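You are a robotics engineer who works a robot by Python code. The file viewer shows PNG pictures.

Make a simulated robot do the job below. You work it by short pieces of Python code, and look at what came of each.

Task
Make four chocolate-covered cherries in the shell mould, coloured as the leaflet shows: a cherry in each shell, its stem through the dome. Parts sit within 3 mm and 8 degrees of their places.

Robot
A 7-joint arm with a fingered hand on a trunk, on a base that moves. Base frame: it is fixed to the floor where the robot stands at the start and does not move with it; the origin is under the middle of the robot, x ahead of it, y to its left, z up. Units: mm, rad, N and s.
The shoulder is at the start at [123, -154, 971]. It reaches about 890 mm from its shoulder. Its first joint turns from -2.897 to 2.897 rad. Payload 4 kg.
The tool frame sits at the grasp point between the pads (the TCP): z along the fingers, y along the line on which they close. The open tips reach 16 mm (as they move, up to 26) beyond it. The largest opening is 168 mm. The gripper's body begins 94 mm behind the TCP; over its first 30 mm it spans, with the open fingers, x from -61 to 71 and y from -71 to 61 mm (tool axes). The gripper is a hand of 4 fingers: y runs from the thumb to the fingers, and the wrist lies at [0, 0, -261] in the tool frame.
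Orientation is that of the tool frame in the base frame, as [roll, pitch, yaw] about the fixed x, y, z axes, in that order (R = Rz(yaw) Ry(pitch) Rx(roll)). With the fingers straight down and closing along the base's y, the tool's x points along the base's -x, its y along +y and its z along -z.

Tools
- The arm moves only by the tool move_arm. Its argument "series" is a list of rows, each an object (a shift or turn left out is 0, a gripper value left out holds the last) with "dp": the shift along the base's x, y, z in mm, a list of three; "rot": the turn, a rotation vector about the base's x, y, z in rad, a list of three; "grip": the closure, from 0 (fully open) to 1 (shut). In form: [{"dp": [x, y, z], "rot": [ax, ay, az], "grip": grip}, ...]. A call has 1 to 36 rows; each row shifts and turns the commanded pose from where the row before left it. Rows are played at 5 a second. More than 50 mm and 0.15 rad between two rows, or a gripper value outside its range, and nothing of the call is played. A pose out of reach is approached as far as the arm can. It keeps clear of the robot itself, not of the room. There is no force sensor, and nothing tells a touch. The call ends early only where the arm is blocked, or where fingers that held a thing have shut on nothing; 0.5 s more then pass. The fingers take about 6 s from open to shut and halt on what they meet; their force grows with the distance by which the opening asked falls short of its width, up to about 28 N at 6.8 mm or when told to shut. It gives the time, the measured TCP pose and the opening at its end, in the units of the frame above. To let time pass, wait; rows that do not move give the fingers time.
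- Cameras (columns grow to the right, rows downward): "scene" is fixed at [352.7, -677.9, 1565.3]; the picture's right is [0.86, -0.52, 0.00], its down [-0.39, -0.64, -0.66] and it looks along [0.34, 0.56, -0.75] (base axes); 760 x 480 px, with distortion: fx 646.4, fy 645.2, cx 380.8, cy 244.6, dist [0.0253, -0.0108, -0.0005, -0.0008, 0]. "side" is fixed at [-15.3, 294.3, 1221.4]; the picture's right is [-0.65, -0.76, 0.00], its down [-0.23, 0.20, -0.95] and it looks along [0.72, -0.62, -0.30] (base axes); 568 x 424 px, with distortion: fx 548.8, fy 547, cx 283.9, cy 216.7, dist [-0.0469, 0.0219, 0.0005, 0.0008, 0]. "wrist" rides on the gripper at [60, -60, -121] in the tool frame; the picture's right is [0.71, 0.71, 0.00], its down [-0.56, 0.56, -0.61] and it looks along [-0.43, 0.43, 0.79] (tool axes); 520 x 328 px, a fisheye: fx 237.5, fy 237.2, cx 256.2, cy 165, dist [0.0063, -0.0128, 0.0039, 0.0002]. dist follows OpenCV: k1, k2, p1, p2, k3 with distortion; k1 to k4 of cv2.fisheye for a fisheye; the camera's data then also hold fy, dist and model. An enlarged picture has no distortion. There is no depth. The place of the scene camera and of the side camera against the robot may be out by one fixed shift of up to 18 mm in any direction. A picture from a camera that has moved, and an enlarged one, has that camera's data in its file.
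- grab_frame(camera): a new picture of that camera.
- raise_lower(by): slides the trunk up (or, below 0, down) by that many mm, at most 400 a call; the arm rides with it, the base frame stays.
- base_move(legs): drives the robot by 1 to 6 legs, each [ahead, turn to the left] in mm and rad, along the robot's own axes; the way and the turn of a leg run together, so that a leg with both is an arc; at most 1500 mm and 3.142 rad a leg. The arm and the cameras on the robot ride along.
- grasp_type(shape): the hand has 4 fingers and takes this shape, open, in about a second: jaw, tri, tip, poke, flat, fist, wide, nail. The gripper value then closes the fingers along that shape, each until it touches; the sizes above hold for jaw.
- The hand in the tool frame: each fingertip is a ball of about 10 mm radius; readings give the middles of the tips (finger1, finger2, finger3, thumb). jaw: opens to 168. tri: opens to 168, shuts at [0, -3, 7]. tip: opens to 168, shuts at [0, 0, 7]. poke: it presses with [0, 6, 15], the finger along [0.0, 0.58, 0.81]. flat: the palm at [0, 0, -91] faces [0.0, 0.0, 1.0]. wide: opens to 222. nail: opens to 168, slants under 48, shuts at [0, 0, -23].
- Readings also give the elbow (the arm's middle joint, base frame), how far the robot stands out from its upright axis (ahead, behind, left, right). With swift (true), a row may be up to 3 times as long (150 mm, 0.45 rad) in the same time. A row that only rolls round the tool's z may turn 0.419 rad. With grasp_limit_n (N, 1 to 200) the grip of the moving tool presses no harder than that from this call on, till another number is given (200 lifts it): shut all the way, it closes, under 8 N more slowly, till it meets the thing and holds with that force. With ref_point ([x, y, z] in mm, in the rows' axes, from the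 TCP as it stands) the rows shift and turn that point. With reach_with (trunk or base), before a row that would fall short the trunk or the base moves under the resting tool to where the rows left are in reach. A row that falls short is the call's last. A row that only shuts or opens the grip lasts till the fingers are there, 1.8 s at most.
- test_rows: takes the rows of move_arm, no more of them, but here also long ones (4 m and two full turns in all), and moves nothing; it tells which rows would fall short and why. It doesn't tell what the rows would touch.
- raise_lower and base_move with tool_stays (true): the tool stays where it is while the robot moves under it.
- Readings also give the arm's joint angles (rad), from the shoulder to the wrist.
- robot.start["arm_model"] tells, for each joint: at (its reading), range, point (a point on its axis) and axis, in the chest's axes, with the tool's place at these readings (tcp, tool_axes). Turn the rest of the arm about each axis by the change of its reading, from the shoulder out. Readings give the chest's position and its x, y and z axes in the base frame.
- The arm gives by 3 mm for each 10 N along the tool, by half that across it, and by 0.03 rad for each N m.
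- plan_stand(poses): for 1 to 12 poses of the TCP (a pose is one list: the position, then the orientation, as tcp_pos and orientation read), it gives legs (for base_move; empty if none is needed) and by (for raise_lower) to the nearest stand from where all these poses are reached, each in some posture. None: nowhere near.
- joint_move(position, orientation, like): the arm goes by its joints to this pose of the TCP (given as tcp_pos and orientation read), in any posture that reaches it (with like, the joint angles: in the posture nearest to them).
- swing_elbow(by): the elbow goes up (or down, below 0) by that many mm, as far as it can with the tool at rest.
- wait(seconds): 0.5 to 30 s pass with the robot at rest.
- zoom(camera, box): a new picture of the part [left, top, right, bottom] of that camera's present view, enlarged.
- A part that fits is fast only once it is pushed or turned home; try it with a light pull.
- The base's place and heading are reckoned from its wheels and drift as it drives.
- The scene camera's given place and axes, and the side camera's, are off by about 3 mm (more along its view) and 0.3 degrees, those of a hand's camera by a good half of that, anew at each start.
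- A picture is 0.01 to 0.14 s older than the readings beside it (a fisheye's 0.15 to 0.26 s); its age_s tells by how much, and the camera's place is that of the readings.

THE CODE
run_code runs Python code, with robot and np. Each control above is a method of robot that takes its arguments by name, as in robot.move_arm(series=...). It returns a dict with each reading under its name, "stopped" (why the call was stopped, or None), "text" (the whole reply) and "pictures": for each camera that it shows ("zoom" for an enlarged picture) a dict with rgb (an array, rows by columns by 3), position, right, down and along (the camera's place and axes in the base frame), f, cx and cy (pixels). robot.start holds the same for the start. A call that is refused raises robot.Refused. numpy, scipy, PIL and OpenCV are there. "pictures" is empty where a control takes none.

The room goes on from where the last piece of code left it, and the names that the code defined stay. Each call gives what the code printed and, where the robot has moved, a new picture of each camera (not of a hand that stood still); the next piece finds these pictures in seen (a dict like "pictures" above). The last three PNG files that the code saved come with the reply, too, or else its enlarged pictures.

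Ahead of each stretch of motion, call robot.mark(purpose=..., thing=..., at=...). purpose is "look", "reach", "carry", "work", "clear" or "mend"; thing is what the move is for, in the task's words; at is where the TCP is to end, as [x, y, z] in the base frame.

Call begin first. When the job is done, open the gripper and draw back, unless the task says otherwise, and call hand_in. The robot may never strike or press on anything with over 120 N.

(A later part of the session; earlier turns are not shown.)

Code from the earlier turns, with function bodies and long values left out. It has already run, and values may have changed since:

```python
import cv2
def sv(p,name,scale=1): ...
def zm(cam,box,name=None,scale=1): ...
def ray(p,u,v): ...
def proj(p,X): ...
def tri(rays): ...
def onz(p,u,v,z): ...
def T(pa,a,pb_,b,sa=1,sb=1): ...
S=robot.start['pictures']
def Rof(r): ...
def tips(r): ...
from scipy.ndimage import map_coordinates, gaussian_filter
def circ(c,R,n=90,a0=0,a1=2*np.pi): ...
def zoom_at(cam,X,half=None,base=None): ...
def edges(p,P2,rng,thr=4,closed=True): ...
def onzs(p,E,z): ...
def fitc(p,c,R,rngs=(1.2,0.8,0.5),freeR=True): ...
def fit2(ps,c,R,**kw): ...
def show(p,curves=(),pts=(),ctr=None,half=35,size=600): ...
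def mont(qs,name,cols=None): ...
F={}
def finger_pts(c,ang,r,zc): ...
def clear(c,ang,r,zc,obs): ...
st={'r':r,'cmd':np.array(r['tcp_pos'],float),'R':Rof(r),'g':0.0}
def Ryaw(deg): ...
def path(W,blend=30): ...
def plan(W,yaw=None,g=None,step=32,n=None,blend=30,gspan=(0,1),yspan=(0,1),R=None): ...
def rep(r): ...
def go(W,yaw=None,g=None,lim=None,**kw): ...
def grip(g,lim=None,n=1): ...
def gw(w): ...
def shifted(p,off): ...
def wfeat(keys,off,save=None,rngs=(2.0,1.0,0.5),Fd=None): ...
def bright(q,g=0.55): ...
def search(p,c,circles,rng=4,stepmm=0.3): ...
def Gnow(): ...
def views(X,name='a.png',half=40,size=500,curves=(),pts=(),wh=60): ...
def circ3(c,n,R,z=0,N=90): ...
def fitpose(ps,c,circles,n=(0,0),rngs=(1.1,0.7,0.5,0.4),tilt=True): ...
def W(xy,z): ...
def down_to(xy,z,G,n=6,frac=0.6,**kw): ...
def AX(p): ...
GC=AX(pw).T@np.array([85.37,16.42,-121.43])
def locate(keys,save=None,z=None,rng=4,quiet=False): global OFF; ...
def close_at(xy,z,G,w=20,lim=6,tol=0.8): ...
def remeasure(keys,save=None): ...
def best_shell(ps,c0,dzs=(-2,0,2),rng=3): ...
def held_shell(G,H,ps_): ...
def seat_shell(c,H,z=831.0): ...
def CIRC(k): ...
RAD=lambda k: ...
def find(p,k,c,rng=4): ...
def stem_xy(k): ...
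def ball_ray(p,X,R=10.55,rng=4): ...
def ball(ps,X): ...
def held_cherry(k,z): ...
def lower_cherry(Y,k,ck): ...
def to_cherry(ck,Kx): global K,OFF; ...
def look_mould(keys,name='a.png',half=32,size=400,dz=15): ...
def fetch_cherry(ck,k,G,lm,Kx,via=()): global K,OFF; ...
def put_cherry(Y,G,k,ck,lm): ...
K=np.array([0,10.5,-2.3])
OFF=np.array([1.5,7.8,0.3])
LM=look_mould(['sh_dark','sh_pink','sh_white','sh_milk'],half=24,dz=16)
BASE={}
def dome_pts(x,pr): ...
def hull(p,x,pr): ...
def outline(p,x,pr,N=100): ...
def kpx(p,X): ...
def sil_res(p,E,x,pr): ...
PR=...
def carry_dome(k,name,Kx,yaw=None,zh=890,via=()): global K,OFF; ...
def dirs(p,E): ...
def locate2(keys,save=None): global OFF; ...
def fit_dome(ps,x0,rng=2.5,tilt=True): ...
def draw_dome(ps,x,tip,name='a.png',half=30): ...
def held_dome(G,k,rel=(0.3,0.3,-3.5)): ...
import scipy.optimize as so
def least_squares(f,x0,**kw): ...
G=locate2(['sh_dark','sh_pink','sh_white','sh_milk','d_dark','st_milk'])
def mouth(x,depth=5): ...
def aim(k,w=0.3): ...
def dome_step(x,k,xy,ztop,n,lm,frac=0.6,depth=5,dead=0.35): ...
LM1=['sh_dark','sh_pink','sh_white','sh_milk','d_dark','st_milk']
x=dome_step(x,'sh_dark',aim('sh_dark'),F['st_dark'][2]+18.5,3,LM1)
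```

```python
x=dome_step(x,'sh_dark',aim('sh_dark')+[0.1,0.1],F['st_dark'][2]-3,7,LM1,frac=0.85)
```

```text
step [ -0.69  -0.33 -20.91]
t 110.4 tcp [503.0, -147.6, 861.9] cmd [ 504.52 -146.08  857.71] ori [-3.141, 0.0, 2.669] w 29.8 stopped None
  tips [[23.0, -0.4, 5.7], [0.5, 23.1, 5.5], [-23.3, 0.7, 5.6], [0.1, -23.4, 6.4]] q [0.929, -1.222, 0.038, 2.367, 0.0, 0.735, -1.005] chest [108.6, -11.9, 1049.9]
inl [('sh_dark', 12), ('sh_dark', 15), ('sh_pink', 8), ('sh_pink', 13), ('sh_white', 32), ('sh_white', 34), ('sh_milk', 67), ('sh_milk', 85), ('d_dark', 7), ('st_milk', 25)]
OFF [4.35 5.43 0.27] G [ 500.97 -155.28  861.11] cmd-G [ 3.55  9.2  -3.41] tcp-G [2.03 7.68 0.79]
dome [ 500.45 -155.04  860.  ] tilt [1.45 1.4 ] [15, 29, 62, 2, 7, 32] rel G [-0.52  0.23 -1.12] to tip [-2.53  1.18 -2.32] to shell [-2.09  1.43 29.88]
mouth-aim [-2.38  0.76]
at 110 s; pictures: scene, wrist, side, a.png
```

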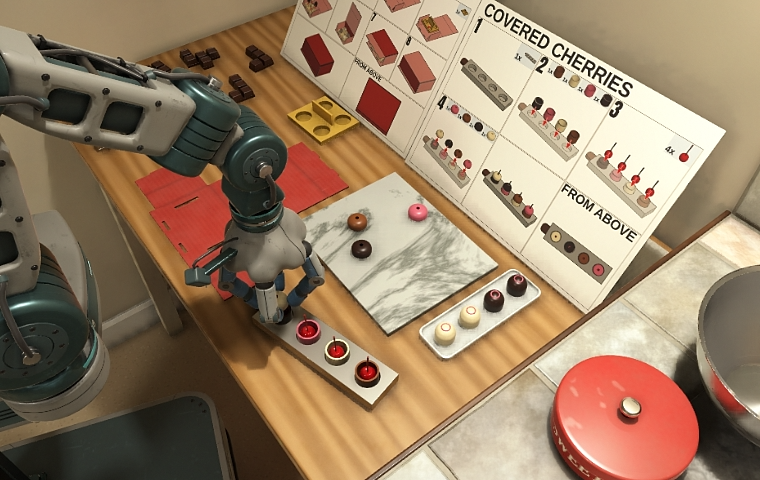

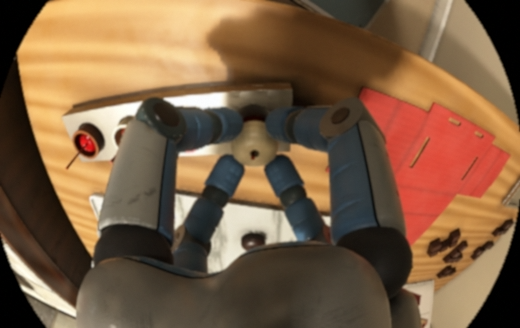

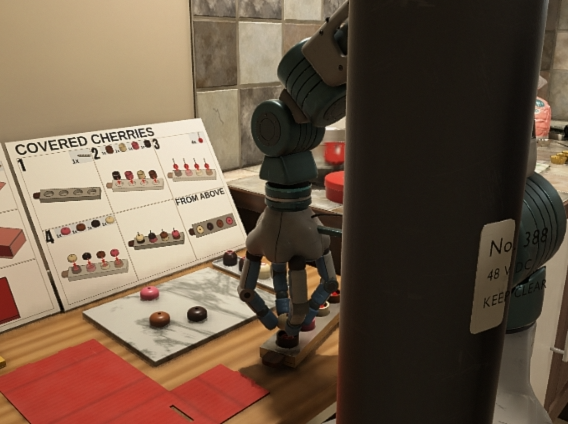

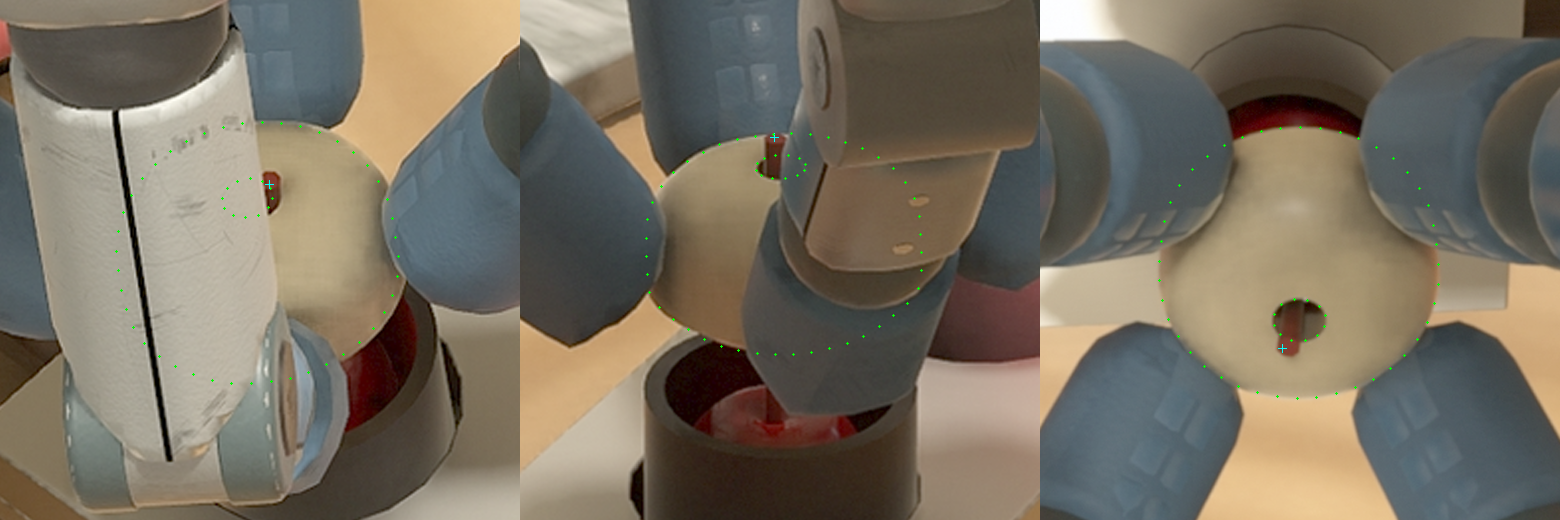

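```python
x[:3]+=[0.6,-0.3,-0.4]
x=dome_step(x,'sh_dark',F['sh_dark'][:2],F['sh_dark'][2]+18.3,5,LM1,frac=0.7,depth=15)
```

```text
step [  1.87  -0.76 -11.18]
t 112.0 tcp [508.6, -148.9, 848.7] cmd [ 506.39 -146.84  846.53] ori [-3.141, 0.002, 2.669] w 29.6 stopped None
  tips [[23.0, -0.4, 5.7], [-0.5, 23.2, 7.2], [-23.3, 0.7, 5.6], [0.1, -23.4, 6.4]] q [0.923, -1.21, 0.082, 2.368, 0.0, 0.689, -1.011] chest [108.6, -11.9, 1049.9]
inl [('sh_dark', 17), ('sh_dark', 16), ('sh_pink', 25), ('sh_pink', 24), ('sh_white', 37), ('sh_white', 38), ('sh_milk', 61), ('sh_milk', 87), ('st_milk', 29)]
OFF [3.9  7.56 0.52] G [ 504.5  -156.62  849.12] cmd-G [ 1.88  9.78 -2.59] tcp-G [ 4.1   7.72 -0.42]
dome [ 504.93 -156.39  847.18] tilt [ 0.82 -0.11] [29, 23, 51, 8, 7, 32] rel G [ 0.42  0.23 -1.93] to tip [  1.95  -0.17 -15.13] to shell [ 2.4   0.08 17.07]
mouth-aim [ 2.15 -0.46]
at 112 s; pictures: scene, wrist, side, a.png
```

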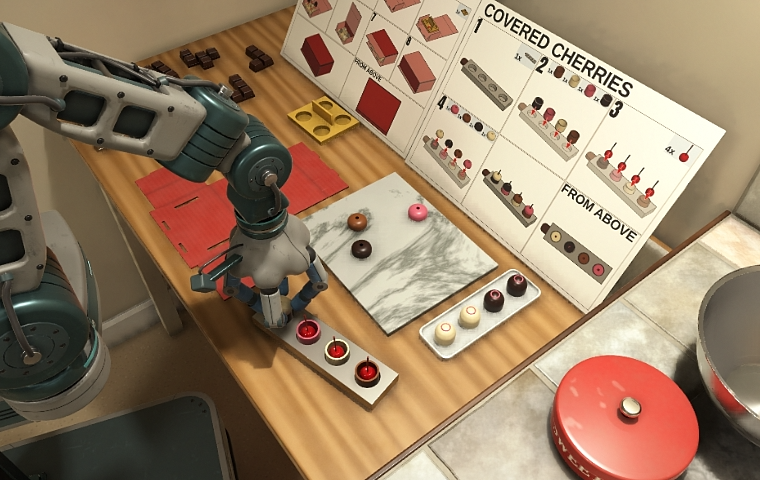

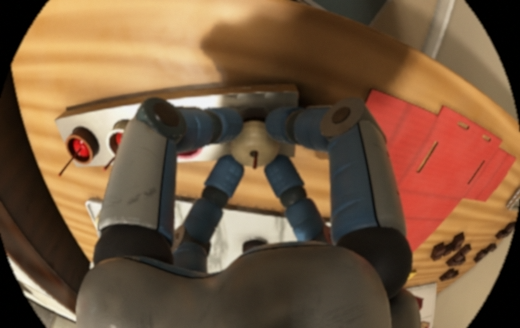

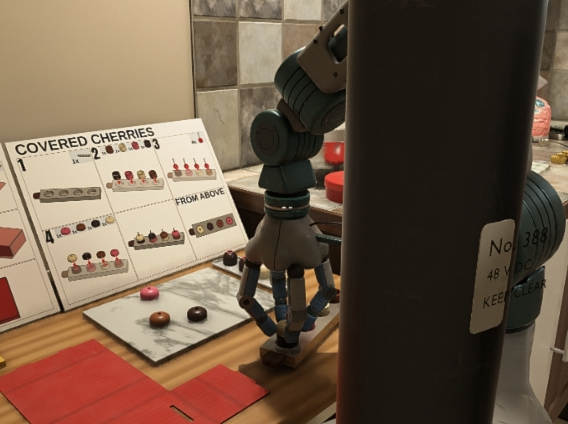

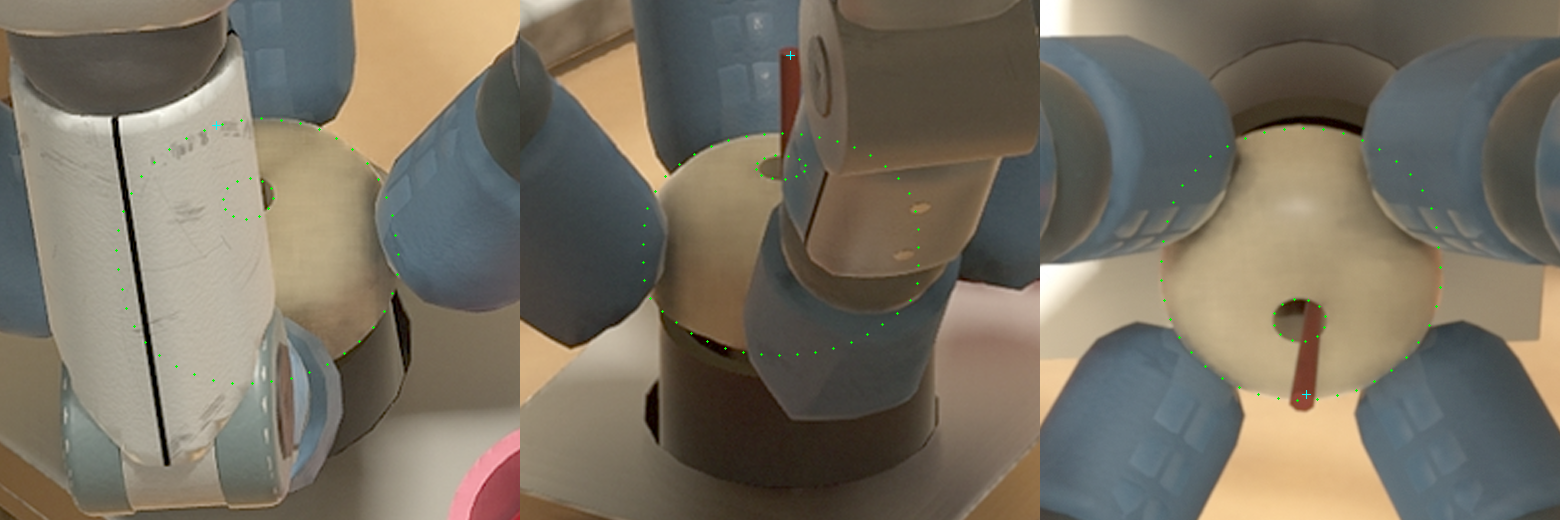

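```python
def rows_move(ds):
    r=robot.move_arm(series=[{'dp':[float(a) for a in d]} for d in ds]); st['cmd']=st['cmd']+np.sum(ds,0); st['r']=r; rep(r); return r
rel=x[:3]-st['G']
rows_move([[-1.7,-0.05,0],[0,0,-0.8],[0,0,-1.6],[0,0,-1.2]])
G=locate2(LM1); x=held_dome(G,'sh_dark',rel=rel)
```

```text
t 113.3 tcp [504.5, -149.2, 847.0] cmd [ 504.69 -146.89  842.93] ori [-3.14, 0.0, 2.67] w 29.6 stopped None
  tips [[23.6, 0.5, 6.5], [-0.5, 23.2, 7.2], [-23.3, 0.7, 5.6], [0.1, -23.4, 6.4]] q [0.925, -1.213, 0.084, 2.382, 0.0, 0.675, -1.009] chest [108.6, -11.9, 1050.0]
inl [('sh_dark', 5), ('sh_dark', 7), ('sh_pink', 23), ('sh_pink', 25), ('sh_white', 38), ('sh_white', 38), ('sh_milk', 66), ('sh_milk', 86), ('st_milk', 27)]
OFF [3.59 8.05 0.21] G [ 501.72 -156.04  845.88] cmd-G [ 2.97  9.15 -2.95] tcp-G [2.78 6.84 1.12]
dome [ 501.68 -155.79  844.3 ] tilt [0.74 0.89] [16, 23, 56, 1, 6, 33] rel G [-0.05  0.24 -1.58] to tip [ -1.3    0.43 -18.02] to shell [-0.86  0.68 14.18]
at 113 s; pictures: scene, wrist, side, a.png
```

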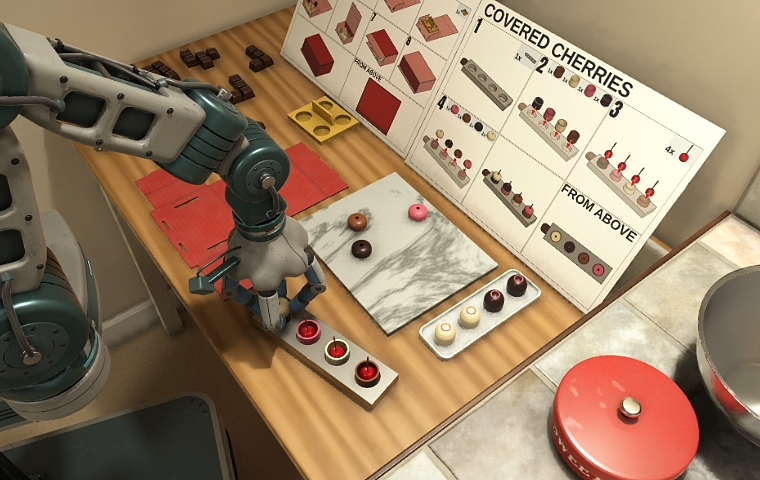

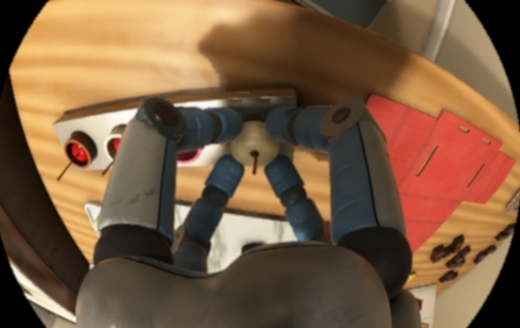

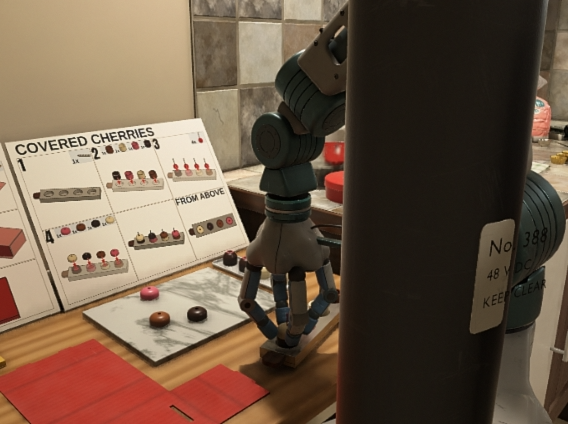

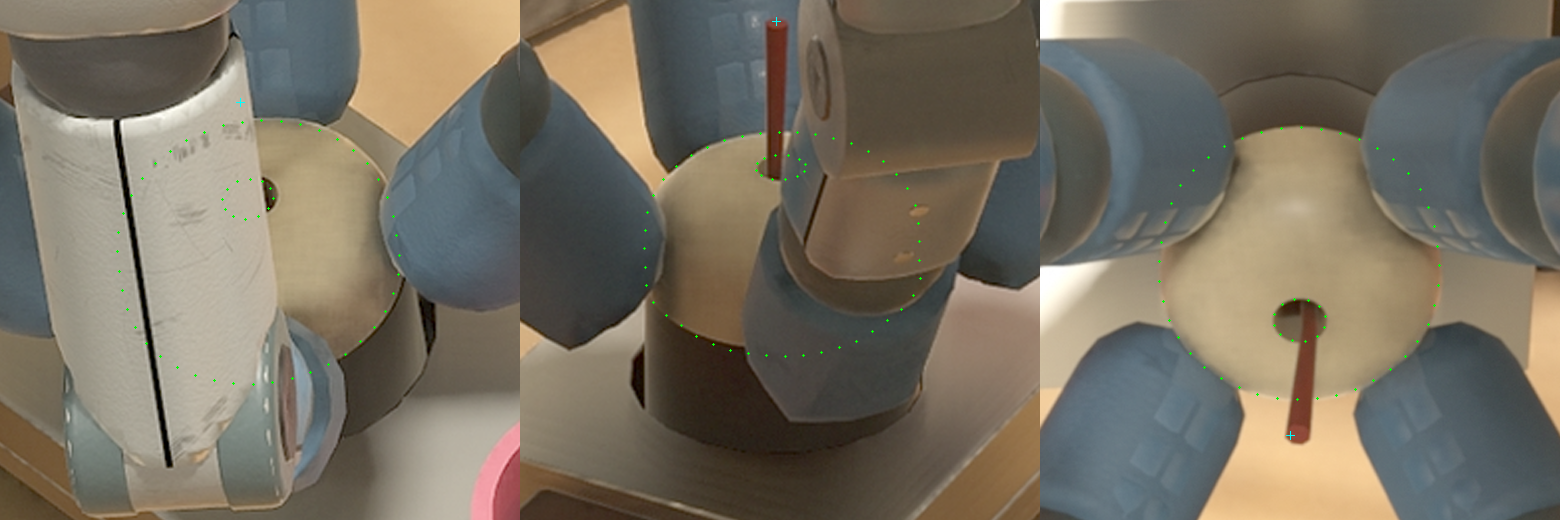

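```python
def to_dome(dk,prev,name,Kx,yaw=None):
    global K,OFF
    robot.mark(purpose='clear',thing=prev,at=list(map(float,st['cmd']+[0,0,55])))
    grip(gw(44))
    K=np.array(Kx); OFF=np.array([2,7.3,0.3])
    robot.mark(purpose='reach',thing=name,at=list(map(float,W(F[dk],827))))
    go([st['cmd']+[0,0,58],W(F[dk],888),W(F[dk],852)],blend=[20,30],yaw=yaw,yspan=(0.3,0.9))
to_dome('d_milk','white dome','milk dome',[0.3,9.5,-2.8])
G=locate(['d_pink','d_milk','d_dark'],'b.png',rng=3)
F['d_white']=F['sh_dark']+[0,0,14]
def check_dome(k):
    X=F[k]+[0,0,14]; ps=[zoom_at(cn,X,base=S[cn]) for cn in ('scene','side')]
    x,inl=fit_dome([ps[0],ps[1],ps[0]],X,rng=0.6)
    print(k,'dome-shell',x[:3]-F[k],'tilt',np.degrees(x[3:]),inl); return x,ps
x,ps=check_dome('sh_dark'); F['d_white']=x[:3].copy(); draw_dome(ps,x,F['st_dark'])
```

```text
t 114.4 tcp [504.5, -149.2, 846.9] cmd [ 504.69 -146.89  842.93] ori [3.141, -0.001, 2.669] w 44.5 stopped None
  tips [[30.5, -0.1, 6.3], [-0.5, 31.3, 7.0], [-30.5, 0.5, 7.2], [-1.1, -30.2, 6.1]] q [0.925, -1.213, 0.084, 2.382, 0.0, 0.674, -1.009] chest [108.7, -11.9, 1049.9]
t 117.3 tcp [686.1, -44.0, 852.1] cmd [685.28 -43.46 849.2 ] ori [3.141, -0.001, 2.669] w 44.6 stopped None
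  tips [[30.5, -0.1, 6.3], [-0.5, 31.3, 7.0], [-30.5, 0.5, 7.2], [-1.1, -30.2, 6.1]] q [0.572, -1.0, 0.52, 1.712, 0.0, 0.909, -0.867] chest [108.8, -10.8, 1051.9]
   d_pink [0.14 0.48 0.  ] 4.18 0.28 False
   d_milk [-0.75 -0.26  0.  ] 2.93 1.0 True
   d_dark [-0.61 -0.51  0.  ] 2.87 1.0 True
OFF [1.1  6.93 0.77] res [0.1 0.1] G [685.71 -52.2  851.45] cmd-G [-0.42  8.74 -2.25] tcp-G [0.39 8.2  0.65]
sh_dark dome-shell [-0.42  0.16 14.71] tilt [-0.16  0.06] [95, 25, 95, 33, 2, 33]
at 117 s; pictures: scene, wrist, side, b.png, a.png
```

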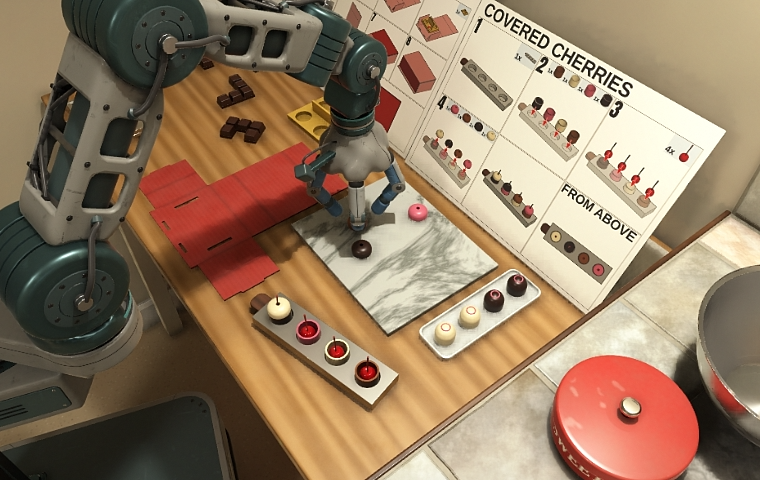

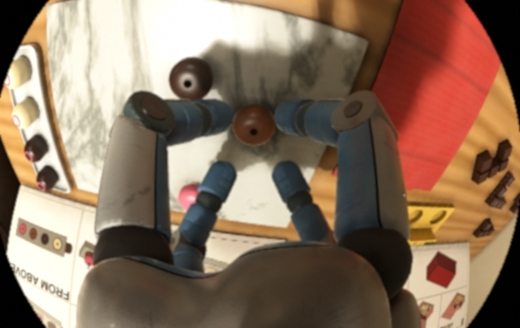

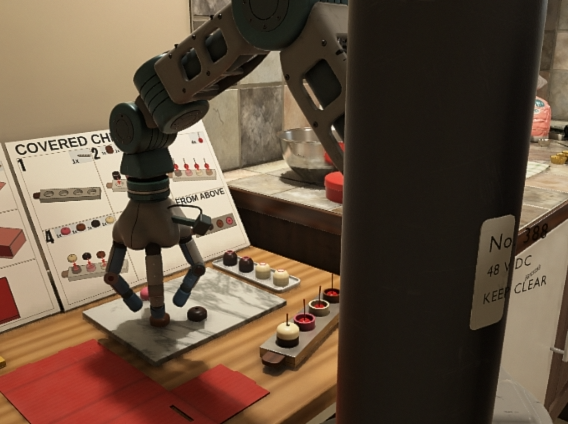

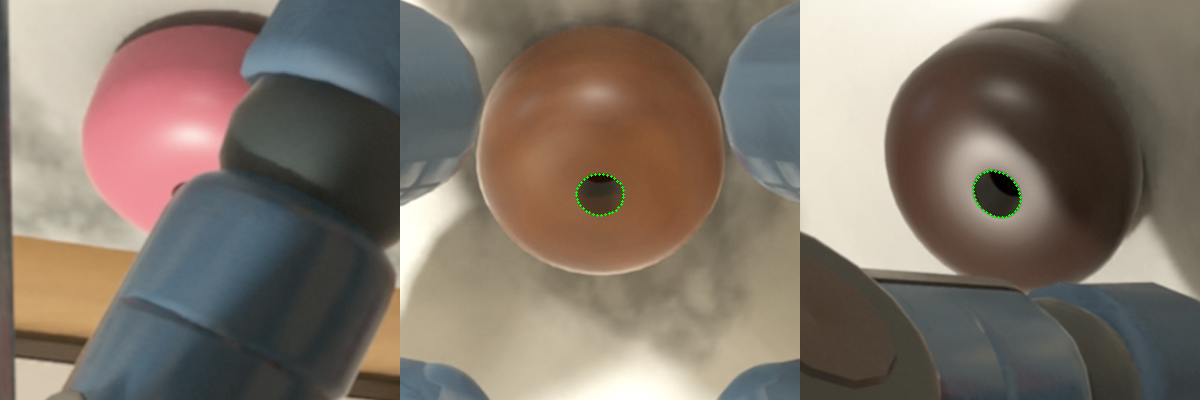

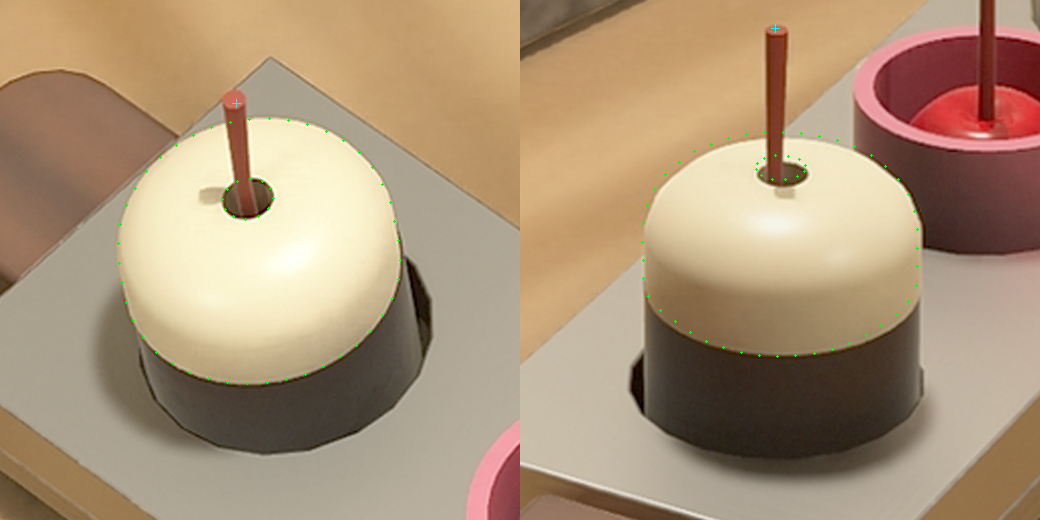

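```python
CO={}
for i,cn in enumerate(('scene','side')):
    ds=[]
    for k in ['sh_dark','sh_pink','sh_white','sh_milk']:
        p=LM[k][i]; c_,_,_=fitc(p,F[k],13.47,rngs=(0.9,0.5)); d=c_-p['position']; d/=np.linalg.norm(d); v=F[k]-p['position']; ds.append(v-d*(v@d))
    CO[cn]=np.mean(ds,0)
print(CO)
def views(X,name='a.png',half=40,size=500,curves=(),pts=(),wh=60):
    ps=[shifted(zoom_at(c,X,base=S[c]),-CO[c]) for c in ('scene','side')]+[shifted(zoom_at('wrist',np.array(X)+OFF,half=wh),OFF)]
    qs=[show(bright(p,.7),curves,pts,X,half,size) for p in ps]
    if name: mont(qs,name)
    return ps,qs
def check_dome(k):
    X=F[k]+[0,0,14]; ps=[shifted(zoom_at(cn,X,base=S[cn]),-CO[cn]) for cn in ('scene','side')]
    x,inl=fit_dome([ps[0],ps[1],ps[0]],X,rng=0.6)
    print(k,'dome-shell',x[:3]-F[k],'tilt',np.degrees(x[3:]),inl); return x,ps
x,ps=check_dome('sh_dark'); F['d_white']=x[:3].copy()
r=down_to(F['d_milk'],826.8,G,n=8,yaw=-55,yspan=(0,0.7))
G=locate(['d_pink','d_milk','d_dark'],rng=3)
ps_,qs=views(F['d_milk']-[0,0,8],half=45)
```

```text
{'scene': array([-0.29, -0.17, -0.17]), 'side': array([0.26, 0.14, 0.18])}
sh_dark dome-shell [-0.62  0.28 14.17] tilt [-0.23  0.18] [93, 56, 93, 33, 33, 33]
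t 119.2 tcp [684.5, -46.1, 828.3] cmd [684.56 -44.22 824.55] ori [-3.14, -0.001, 2.184] w 44.6 stopped None
  tips [[30.5, -0.1, 6.3], [-0.5, 31.3, 7.0], [-30.5, 0.5, 7.2], [-1.1, -30.2, 6.1]] q [0.536, -0.953, 0.548, 1.765, 0.002, 0.831, -0.394] chest [108.8, -10.8, 1051.9]
   d_pink [ 0.75 -2.9   0.  ] 2.77 1.0 True
   d_milk [ 0.58 -2.48  0.  ] 2.94 1.0 True
   d_dark [ 2.2  -2.87  0.  ] 2.94 0.42 True
OFF [ 3.    3.95 -0.03] res [0.22 0.72 0.65] G [681.75 -53.46 828.47] cmd-G [ 2.81  9.24 -3.92] tcp-G [ 2.75  7.36 -0.17]
at 119 s; pictures: scene, wrist, side, a.png
```

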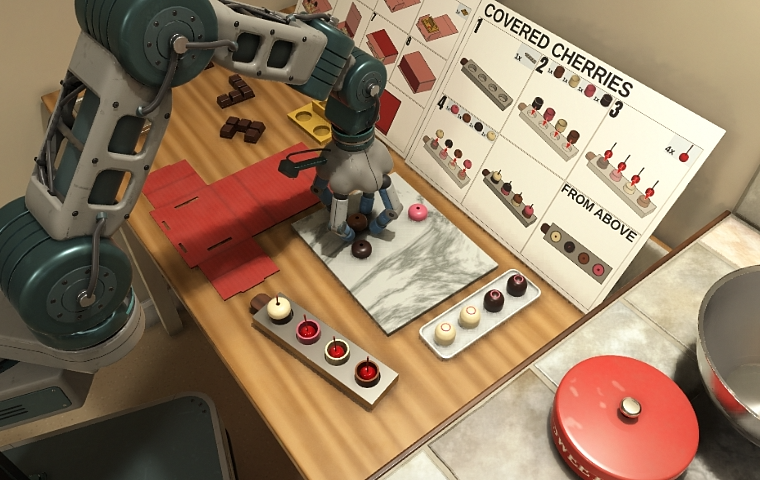

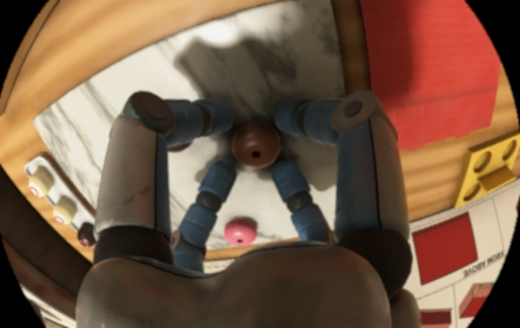

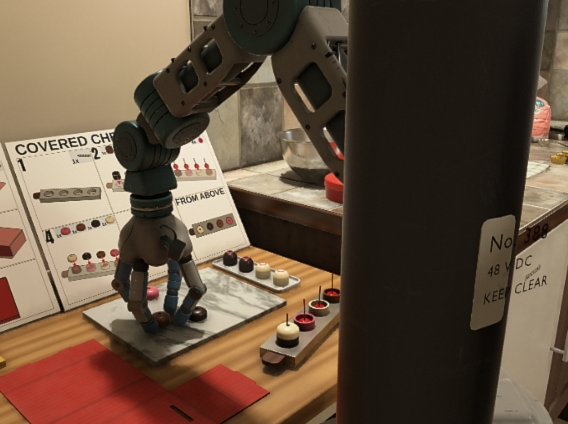

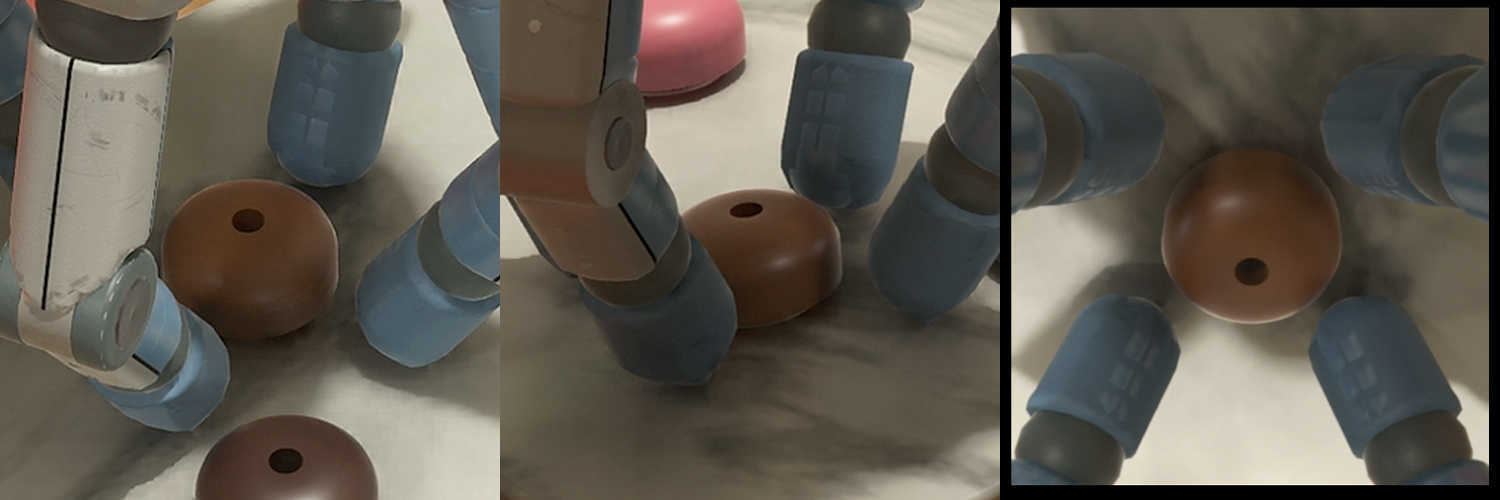

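```python
G=locate(['d_pink','d_milk'],rng=2)
G=close_at(F['d_milk'],G[2]-1.0,G,w=20,lim=3,tol=0.5)
ps_,qs=views(F['d_milk']-[0,0,8],half=32,name='c.png')
assert 26<st['r']['width']<33
def aim(k,w=0.65): t=F['st_'+k[3:]]; return t[:2]+w*(BASE[k]-t)[:2]
def carry_dome(k,name,Kx,lm,yaw=None,zh=885,via=()):
    global K,OFF
    tip=aim(k)
    robot.mark(purpose='carry',thing=name,at=list(map(float,np.r_[tip[:2],846]+Kx)))
    up=st['cmd']+[0,0,72]; K=np.array(Kx)
    go([up]+[W(v,900) for v in via]+[W(tip,900),W(tip,zh)],blend=[45]+[40]*len(via)+[12],step=28,yaw=yaw,yspan=(0.15,0.8))
    OFF=np.array([3.5,7.3,0.3])
    return locate2(lm,'b.png')
LM3=['sh_pink','sh_white','sh_milk','d_white']
G=carry_dome('sh_white','milk dome',[1.8,10.2,-3.2],LM3,yaw=-27)
x=held_dome(G,'sh_white',rel=(0,0,-1.8)); print('mouth-aim',mouth(x)[:2]-aim('sh_white'),'cmd-dome',st['cmd']-x[:3])
```

```text
d_pink [ 0.01 -0.23  0.  ] 2.79 1.0 True
   d_milk [-0.82  0.37  0.  ] 2.95 1.0 True
OFF [1.24 4.34 1.24] res [0.15 0.15] G [683.52 -53.85 827.2 ] cmd-G [ 1.04  9.63 -2.65] tcp-G [0.98 7.75 1.1 ]
t 120.3 tcp [684.7, -44.2, 828.3] cmd [686.02 -43.33 823.55] ori [-3.14, -0.001, 2.184] w 30.4 stopped None
  tips [[23.7, -0.7, 5.7], [-0.3, 24.0, 6.0], [-22.4, 0.6, 6.2], [-0.4, -23.7, 5.6]] q [0.532, -0.951, 0.553, 1.761, 0.0, 0.829, -0.393] chest [108.8, -10.7, 1051.9]
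t 123.8 tcp [539.4, -244.8, 885.0] cmd [ 539.82 -243.26  881.8 ] ori [3.138, 0.0, 2.667] w 30.3 stopped None
  tips [[23.7, -0.7, 5.7], [-0.3, 24.0, 6.0], [-24.6, -0.6, 5.1], [-0.4, -23.7, 5.6]] q [1.058, -1.056, 0.187, 2.084, -0.003, 0.871, -1.295] chest [108.8, -10.1, 1051.5]
inl [('sh_pink', 23), ('sh_pink', 18), ('sh_white', 37), ('sh_white', 26), ('sh_milk', 1), ('sh_milk', 7), ('d_white', 17)]
OFF [2.75 7.25 2.05] G [ 537.51 -253.33  883.81] cmd-G [ 2.31 10.07 -2.01] tcp-G [1.89 8.53 1.19]
dome [ 536.69 -253.47  883.1 ] tilt [ 2.39 -0.16] [27, 10, 51, 4, 21, 32] rel G [-0.82 -0.13 -0.71] to tip [-0.84  0.31 20.57] to shell [-3.6   0.53 52.72]
mouth-aim [-1.54  0.01] cmd-dome [ 3.13 10.21 -1.3 ]
at 124 s; pictures: scene, wrist, side, c.png, b.png, a.png
```

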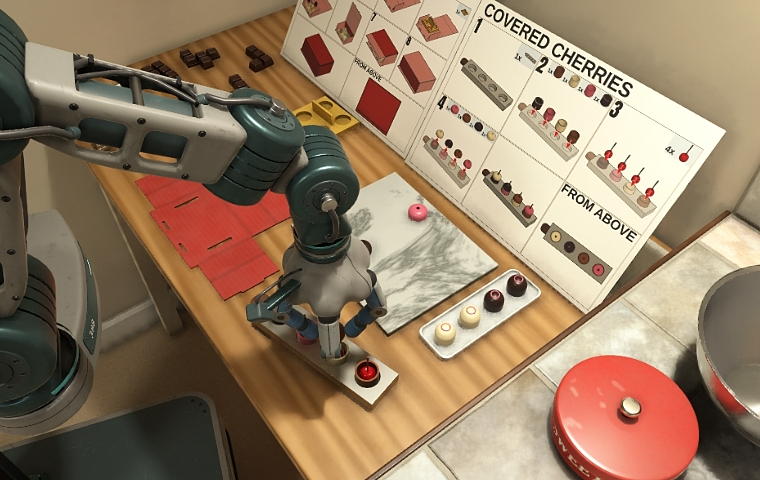

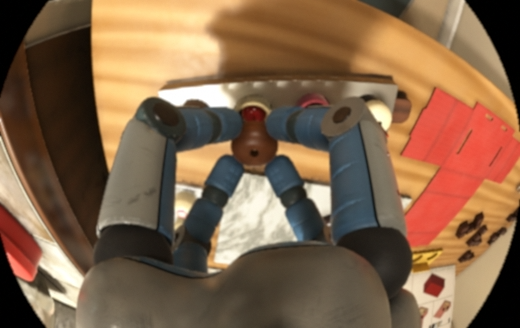

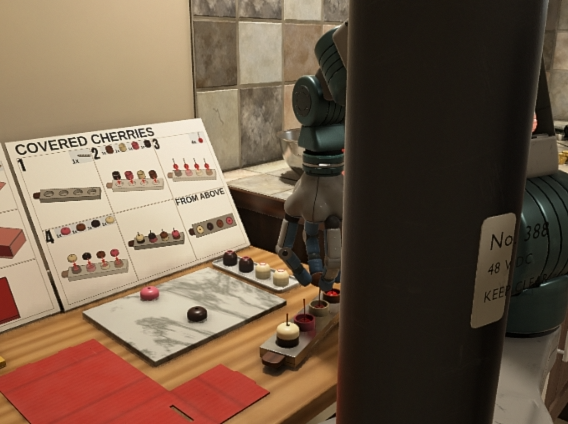

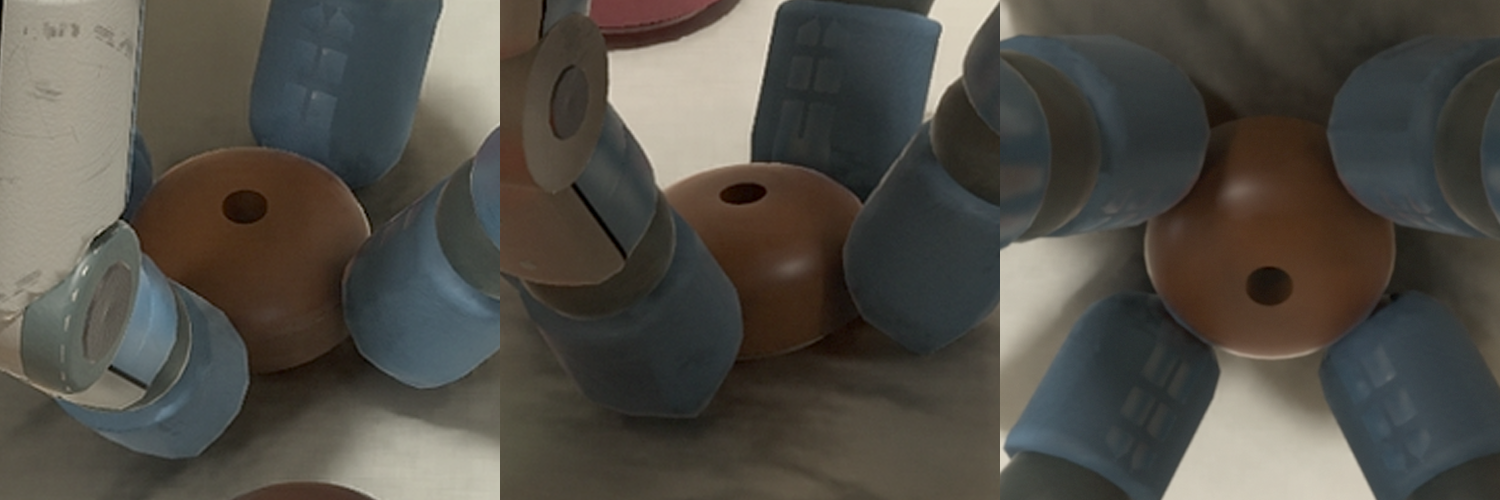

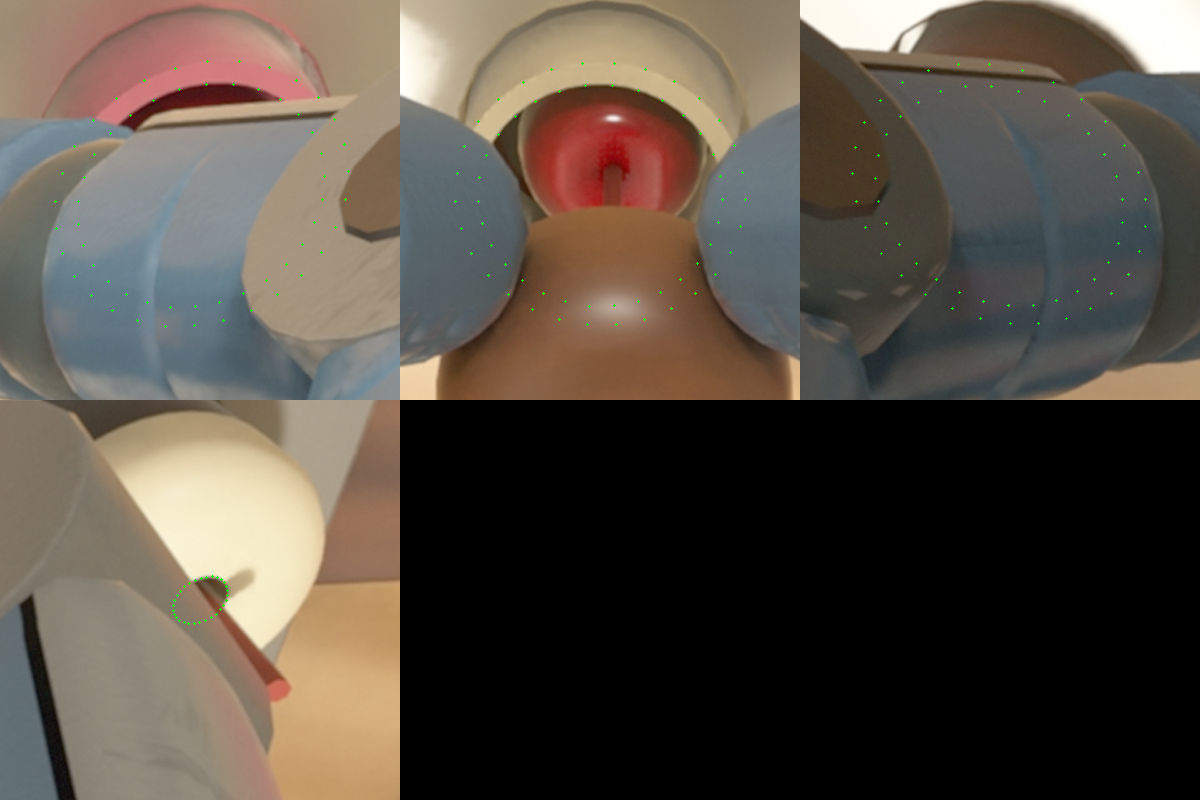

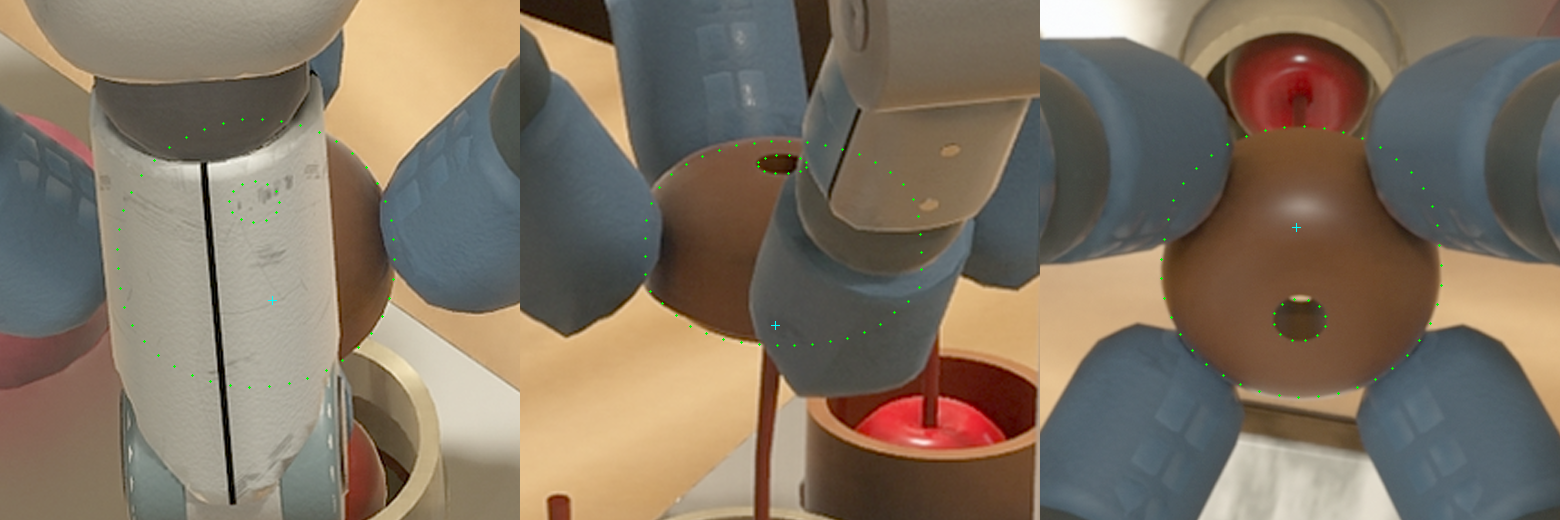

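```python
LM3=['sh_pink','sh_white','sh_milk','d_white','st_dark']
x[:3]+=[0.45,0,0]
x=dome_step(x,'sh_white',aim('sh_white'),F['st_white'][2]-5,8,LM3,frac=0.87); print('cmd-dome',st['cmd']-x[:3])
```

```text
step [  1.09  -0.01 -25.57]
t 125.7 tcp [540.5, -244.2, 858.7] cmd [ 540.91 -243.27  856.23] ori [3.14, 0.0, 2.675] w 30.5 stopped None
  tips [[23.7, -0.7, 5.7], [-0.3, 24.0, 6.0], [-22.7, 0.2, 6.0], [0.3, -23.0, 6.1]] q [1.054, -1.052, 0.25, 2.107, -0.002, 0.784, -1.302] chest [108.9, -10.1, 1051.5]
inl [('sh_pink', 12), ('sh_pink', 8), ('sh_white', 19), ('sh_white', 20), ('sh_milk', 13), ('sh_milk', 20), ('d_white', 38), ('st_dark', 19)]
OFF [ 3.37  7.55 -0.99] G [ 539.2  -253.01  858.84] cmd-G [ 1.71  9.74 -2.61] tcp-G [ 1.3   8.81 -0.14]
dome [ 538.88 -252.81  857.22] tilt [1.23 0.47] [5, 33, 59, 5, 9, 30] rel G [-0.32  0.2  -1.62] to tip [ 1.35  0.97 -5.31] to shell [-1.4   1.19 26.83]
mouth-aim [0.75 0.61]
cmd-dome [ 2.03  9.54 -0.99]
at 126 s; pictures: scene, wrist, side, a.png
```

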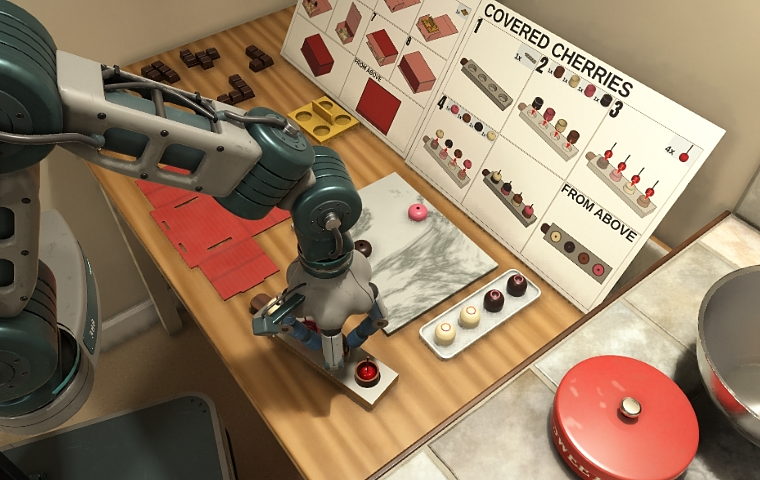

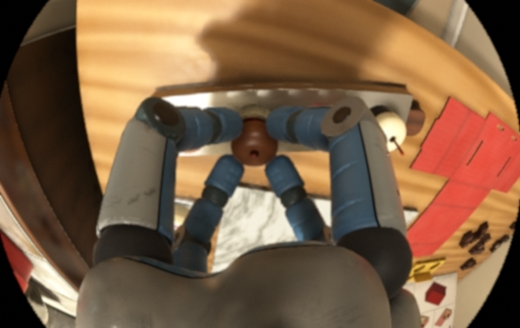

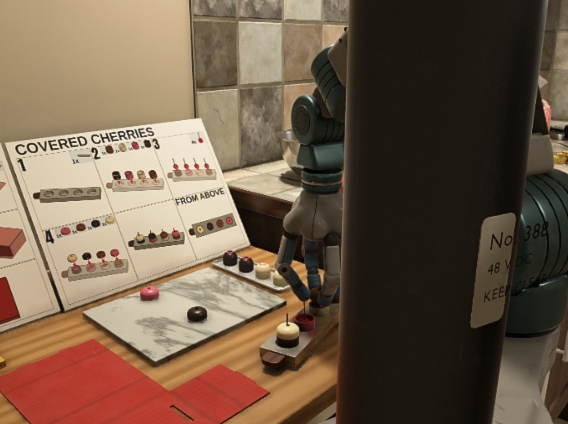

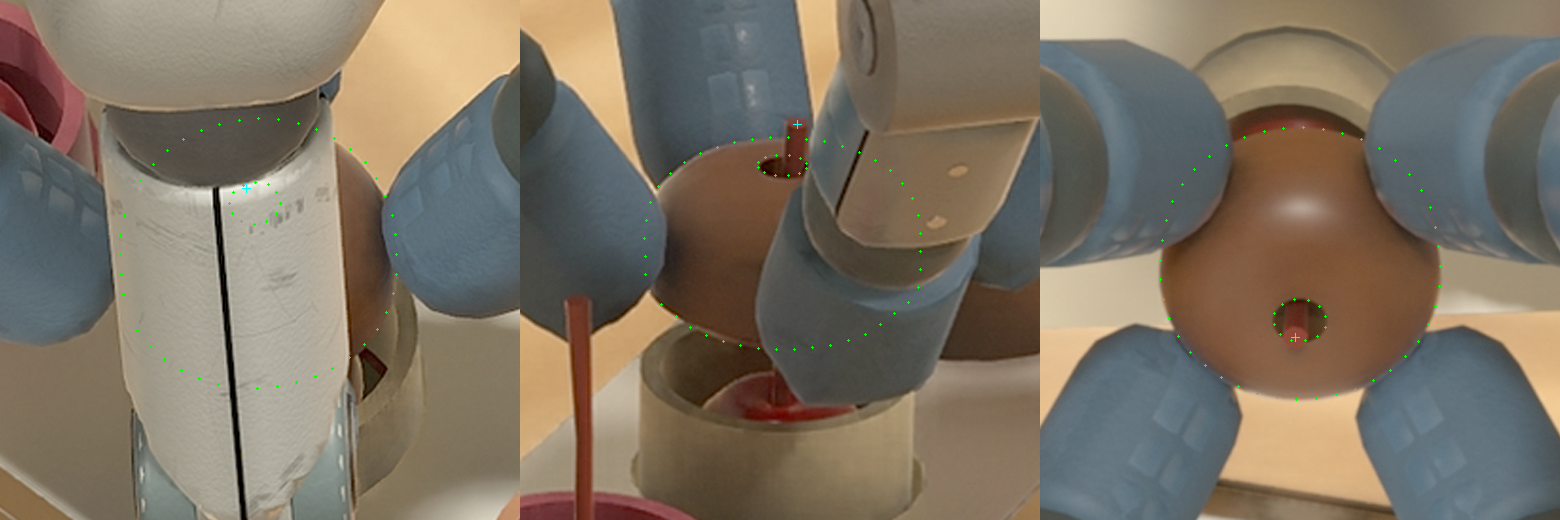

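```python
rel=x[:3]-st['G']
rows_move([[0.8,-0.4,-1.5],[0.8,-0.4,-3],[0,0,-3],[0,0,-2],[0,0,-1.5],[0,0,-1.2],[0,0,-0.9]])
G=locate2(LM3); x=held_dome(G,'sh_white',rel=rel)
```

```text
t 127.4 tcp [541.9, -245.6, 846.5] cmd [ 542.51 -244.07  843.13] ori [3.14, 0.0, 2.675] w 30.5 stopped None
  tips [[23.7, -0.7, 5.7], [-0.3, 24.0, 6.0], [-22.7, 0.2, 6.0], [0.3, -23.0, 6.1]] q [1.051, -1.045, 0.284, 2.112, -0.002, 0.745, -1.306] chest [108.8, -10.1, 1051.5]
inl [('sh_pink', 20), ('sh_pink', 21), ('sh_white', 6), ('sh_white', 14), ('sh_milk', 27), ('sh_milk', 31), ('d_white', 38), ('st_dark', 34)]
OFF [2.85 7.7  1.05] G [ 540.69 -254.33  845.52] cmd-G [ 1.82 10.26 -2.4 ] tcp-G [1.21 8.73 0.98]
dome [ 540.03 -254.22  844.53] tilt [0.06 0.92] [21, 22, 43, 1, 33, 32] rel G [-0.66  0.11 -1.  ] to tip [  2.5   -0.44 -18.  ] to shell [-0.26 -0.22 14.14]
at 127 s; pictures: scene, wrist, side, a.png
```

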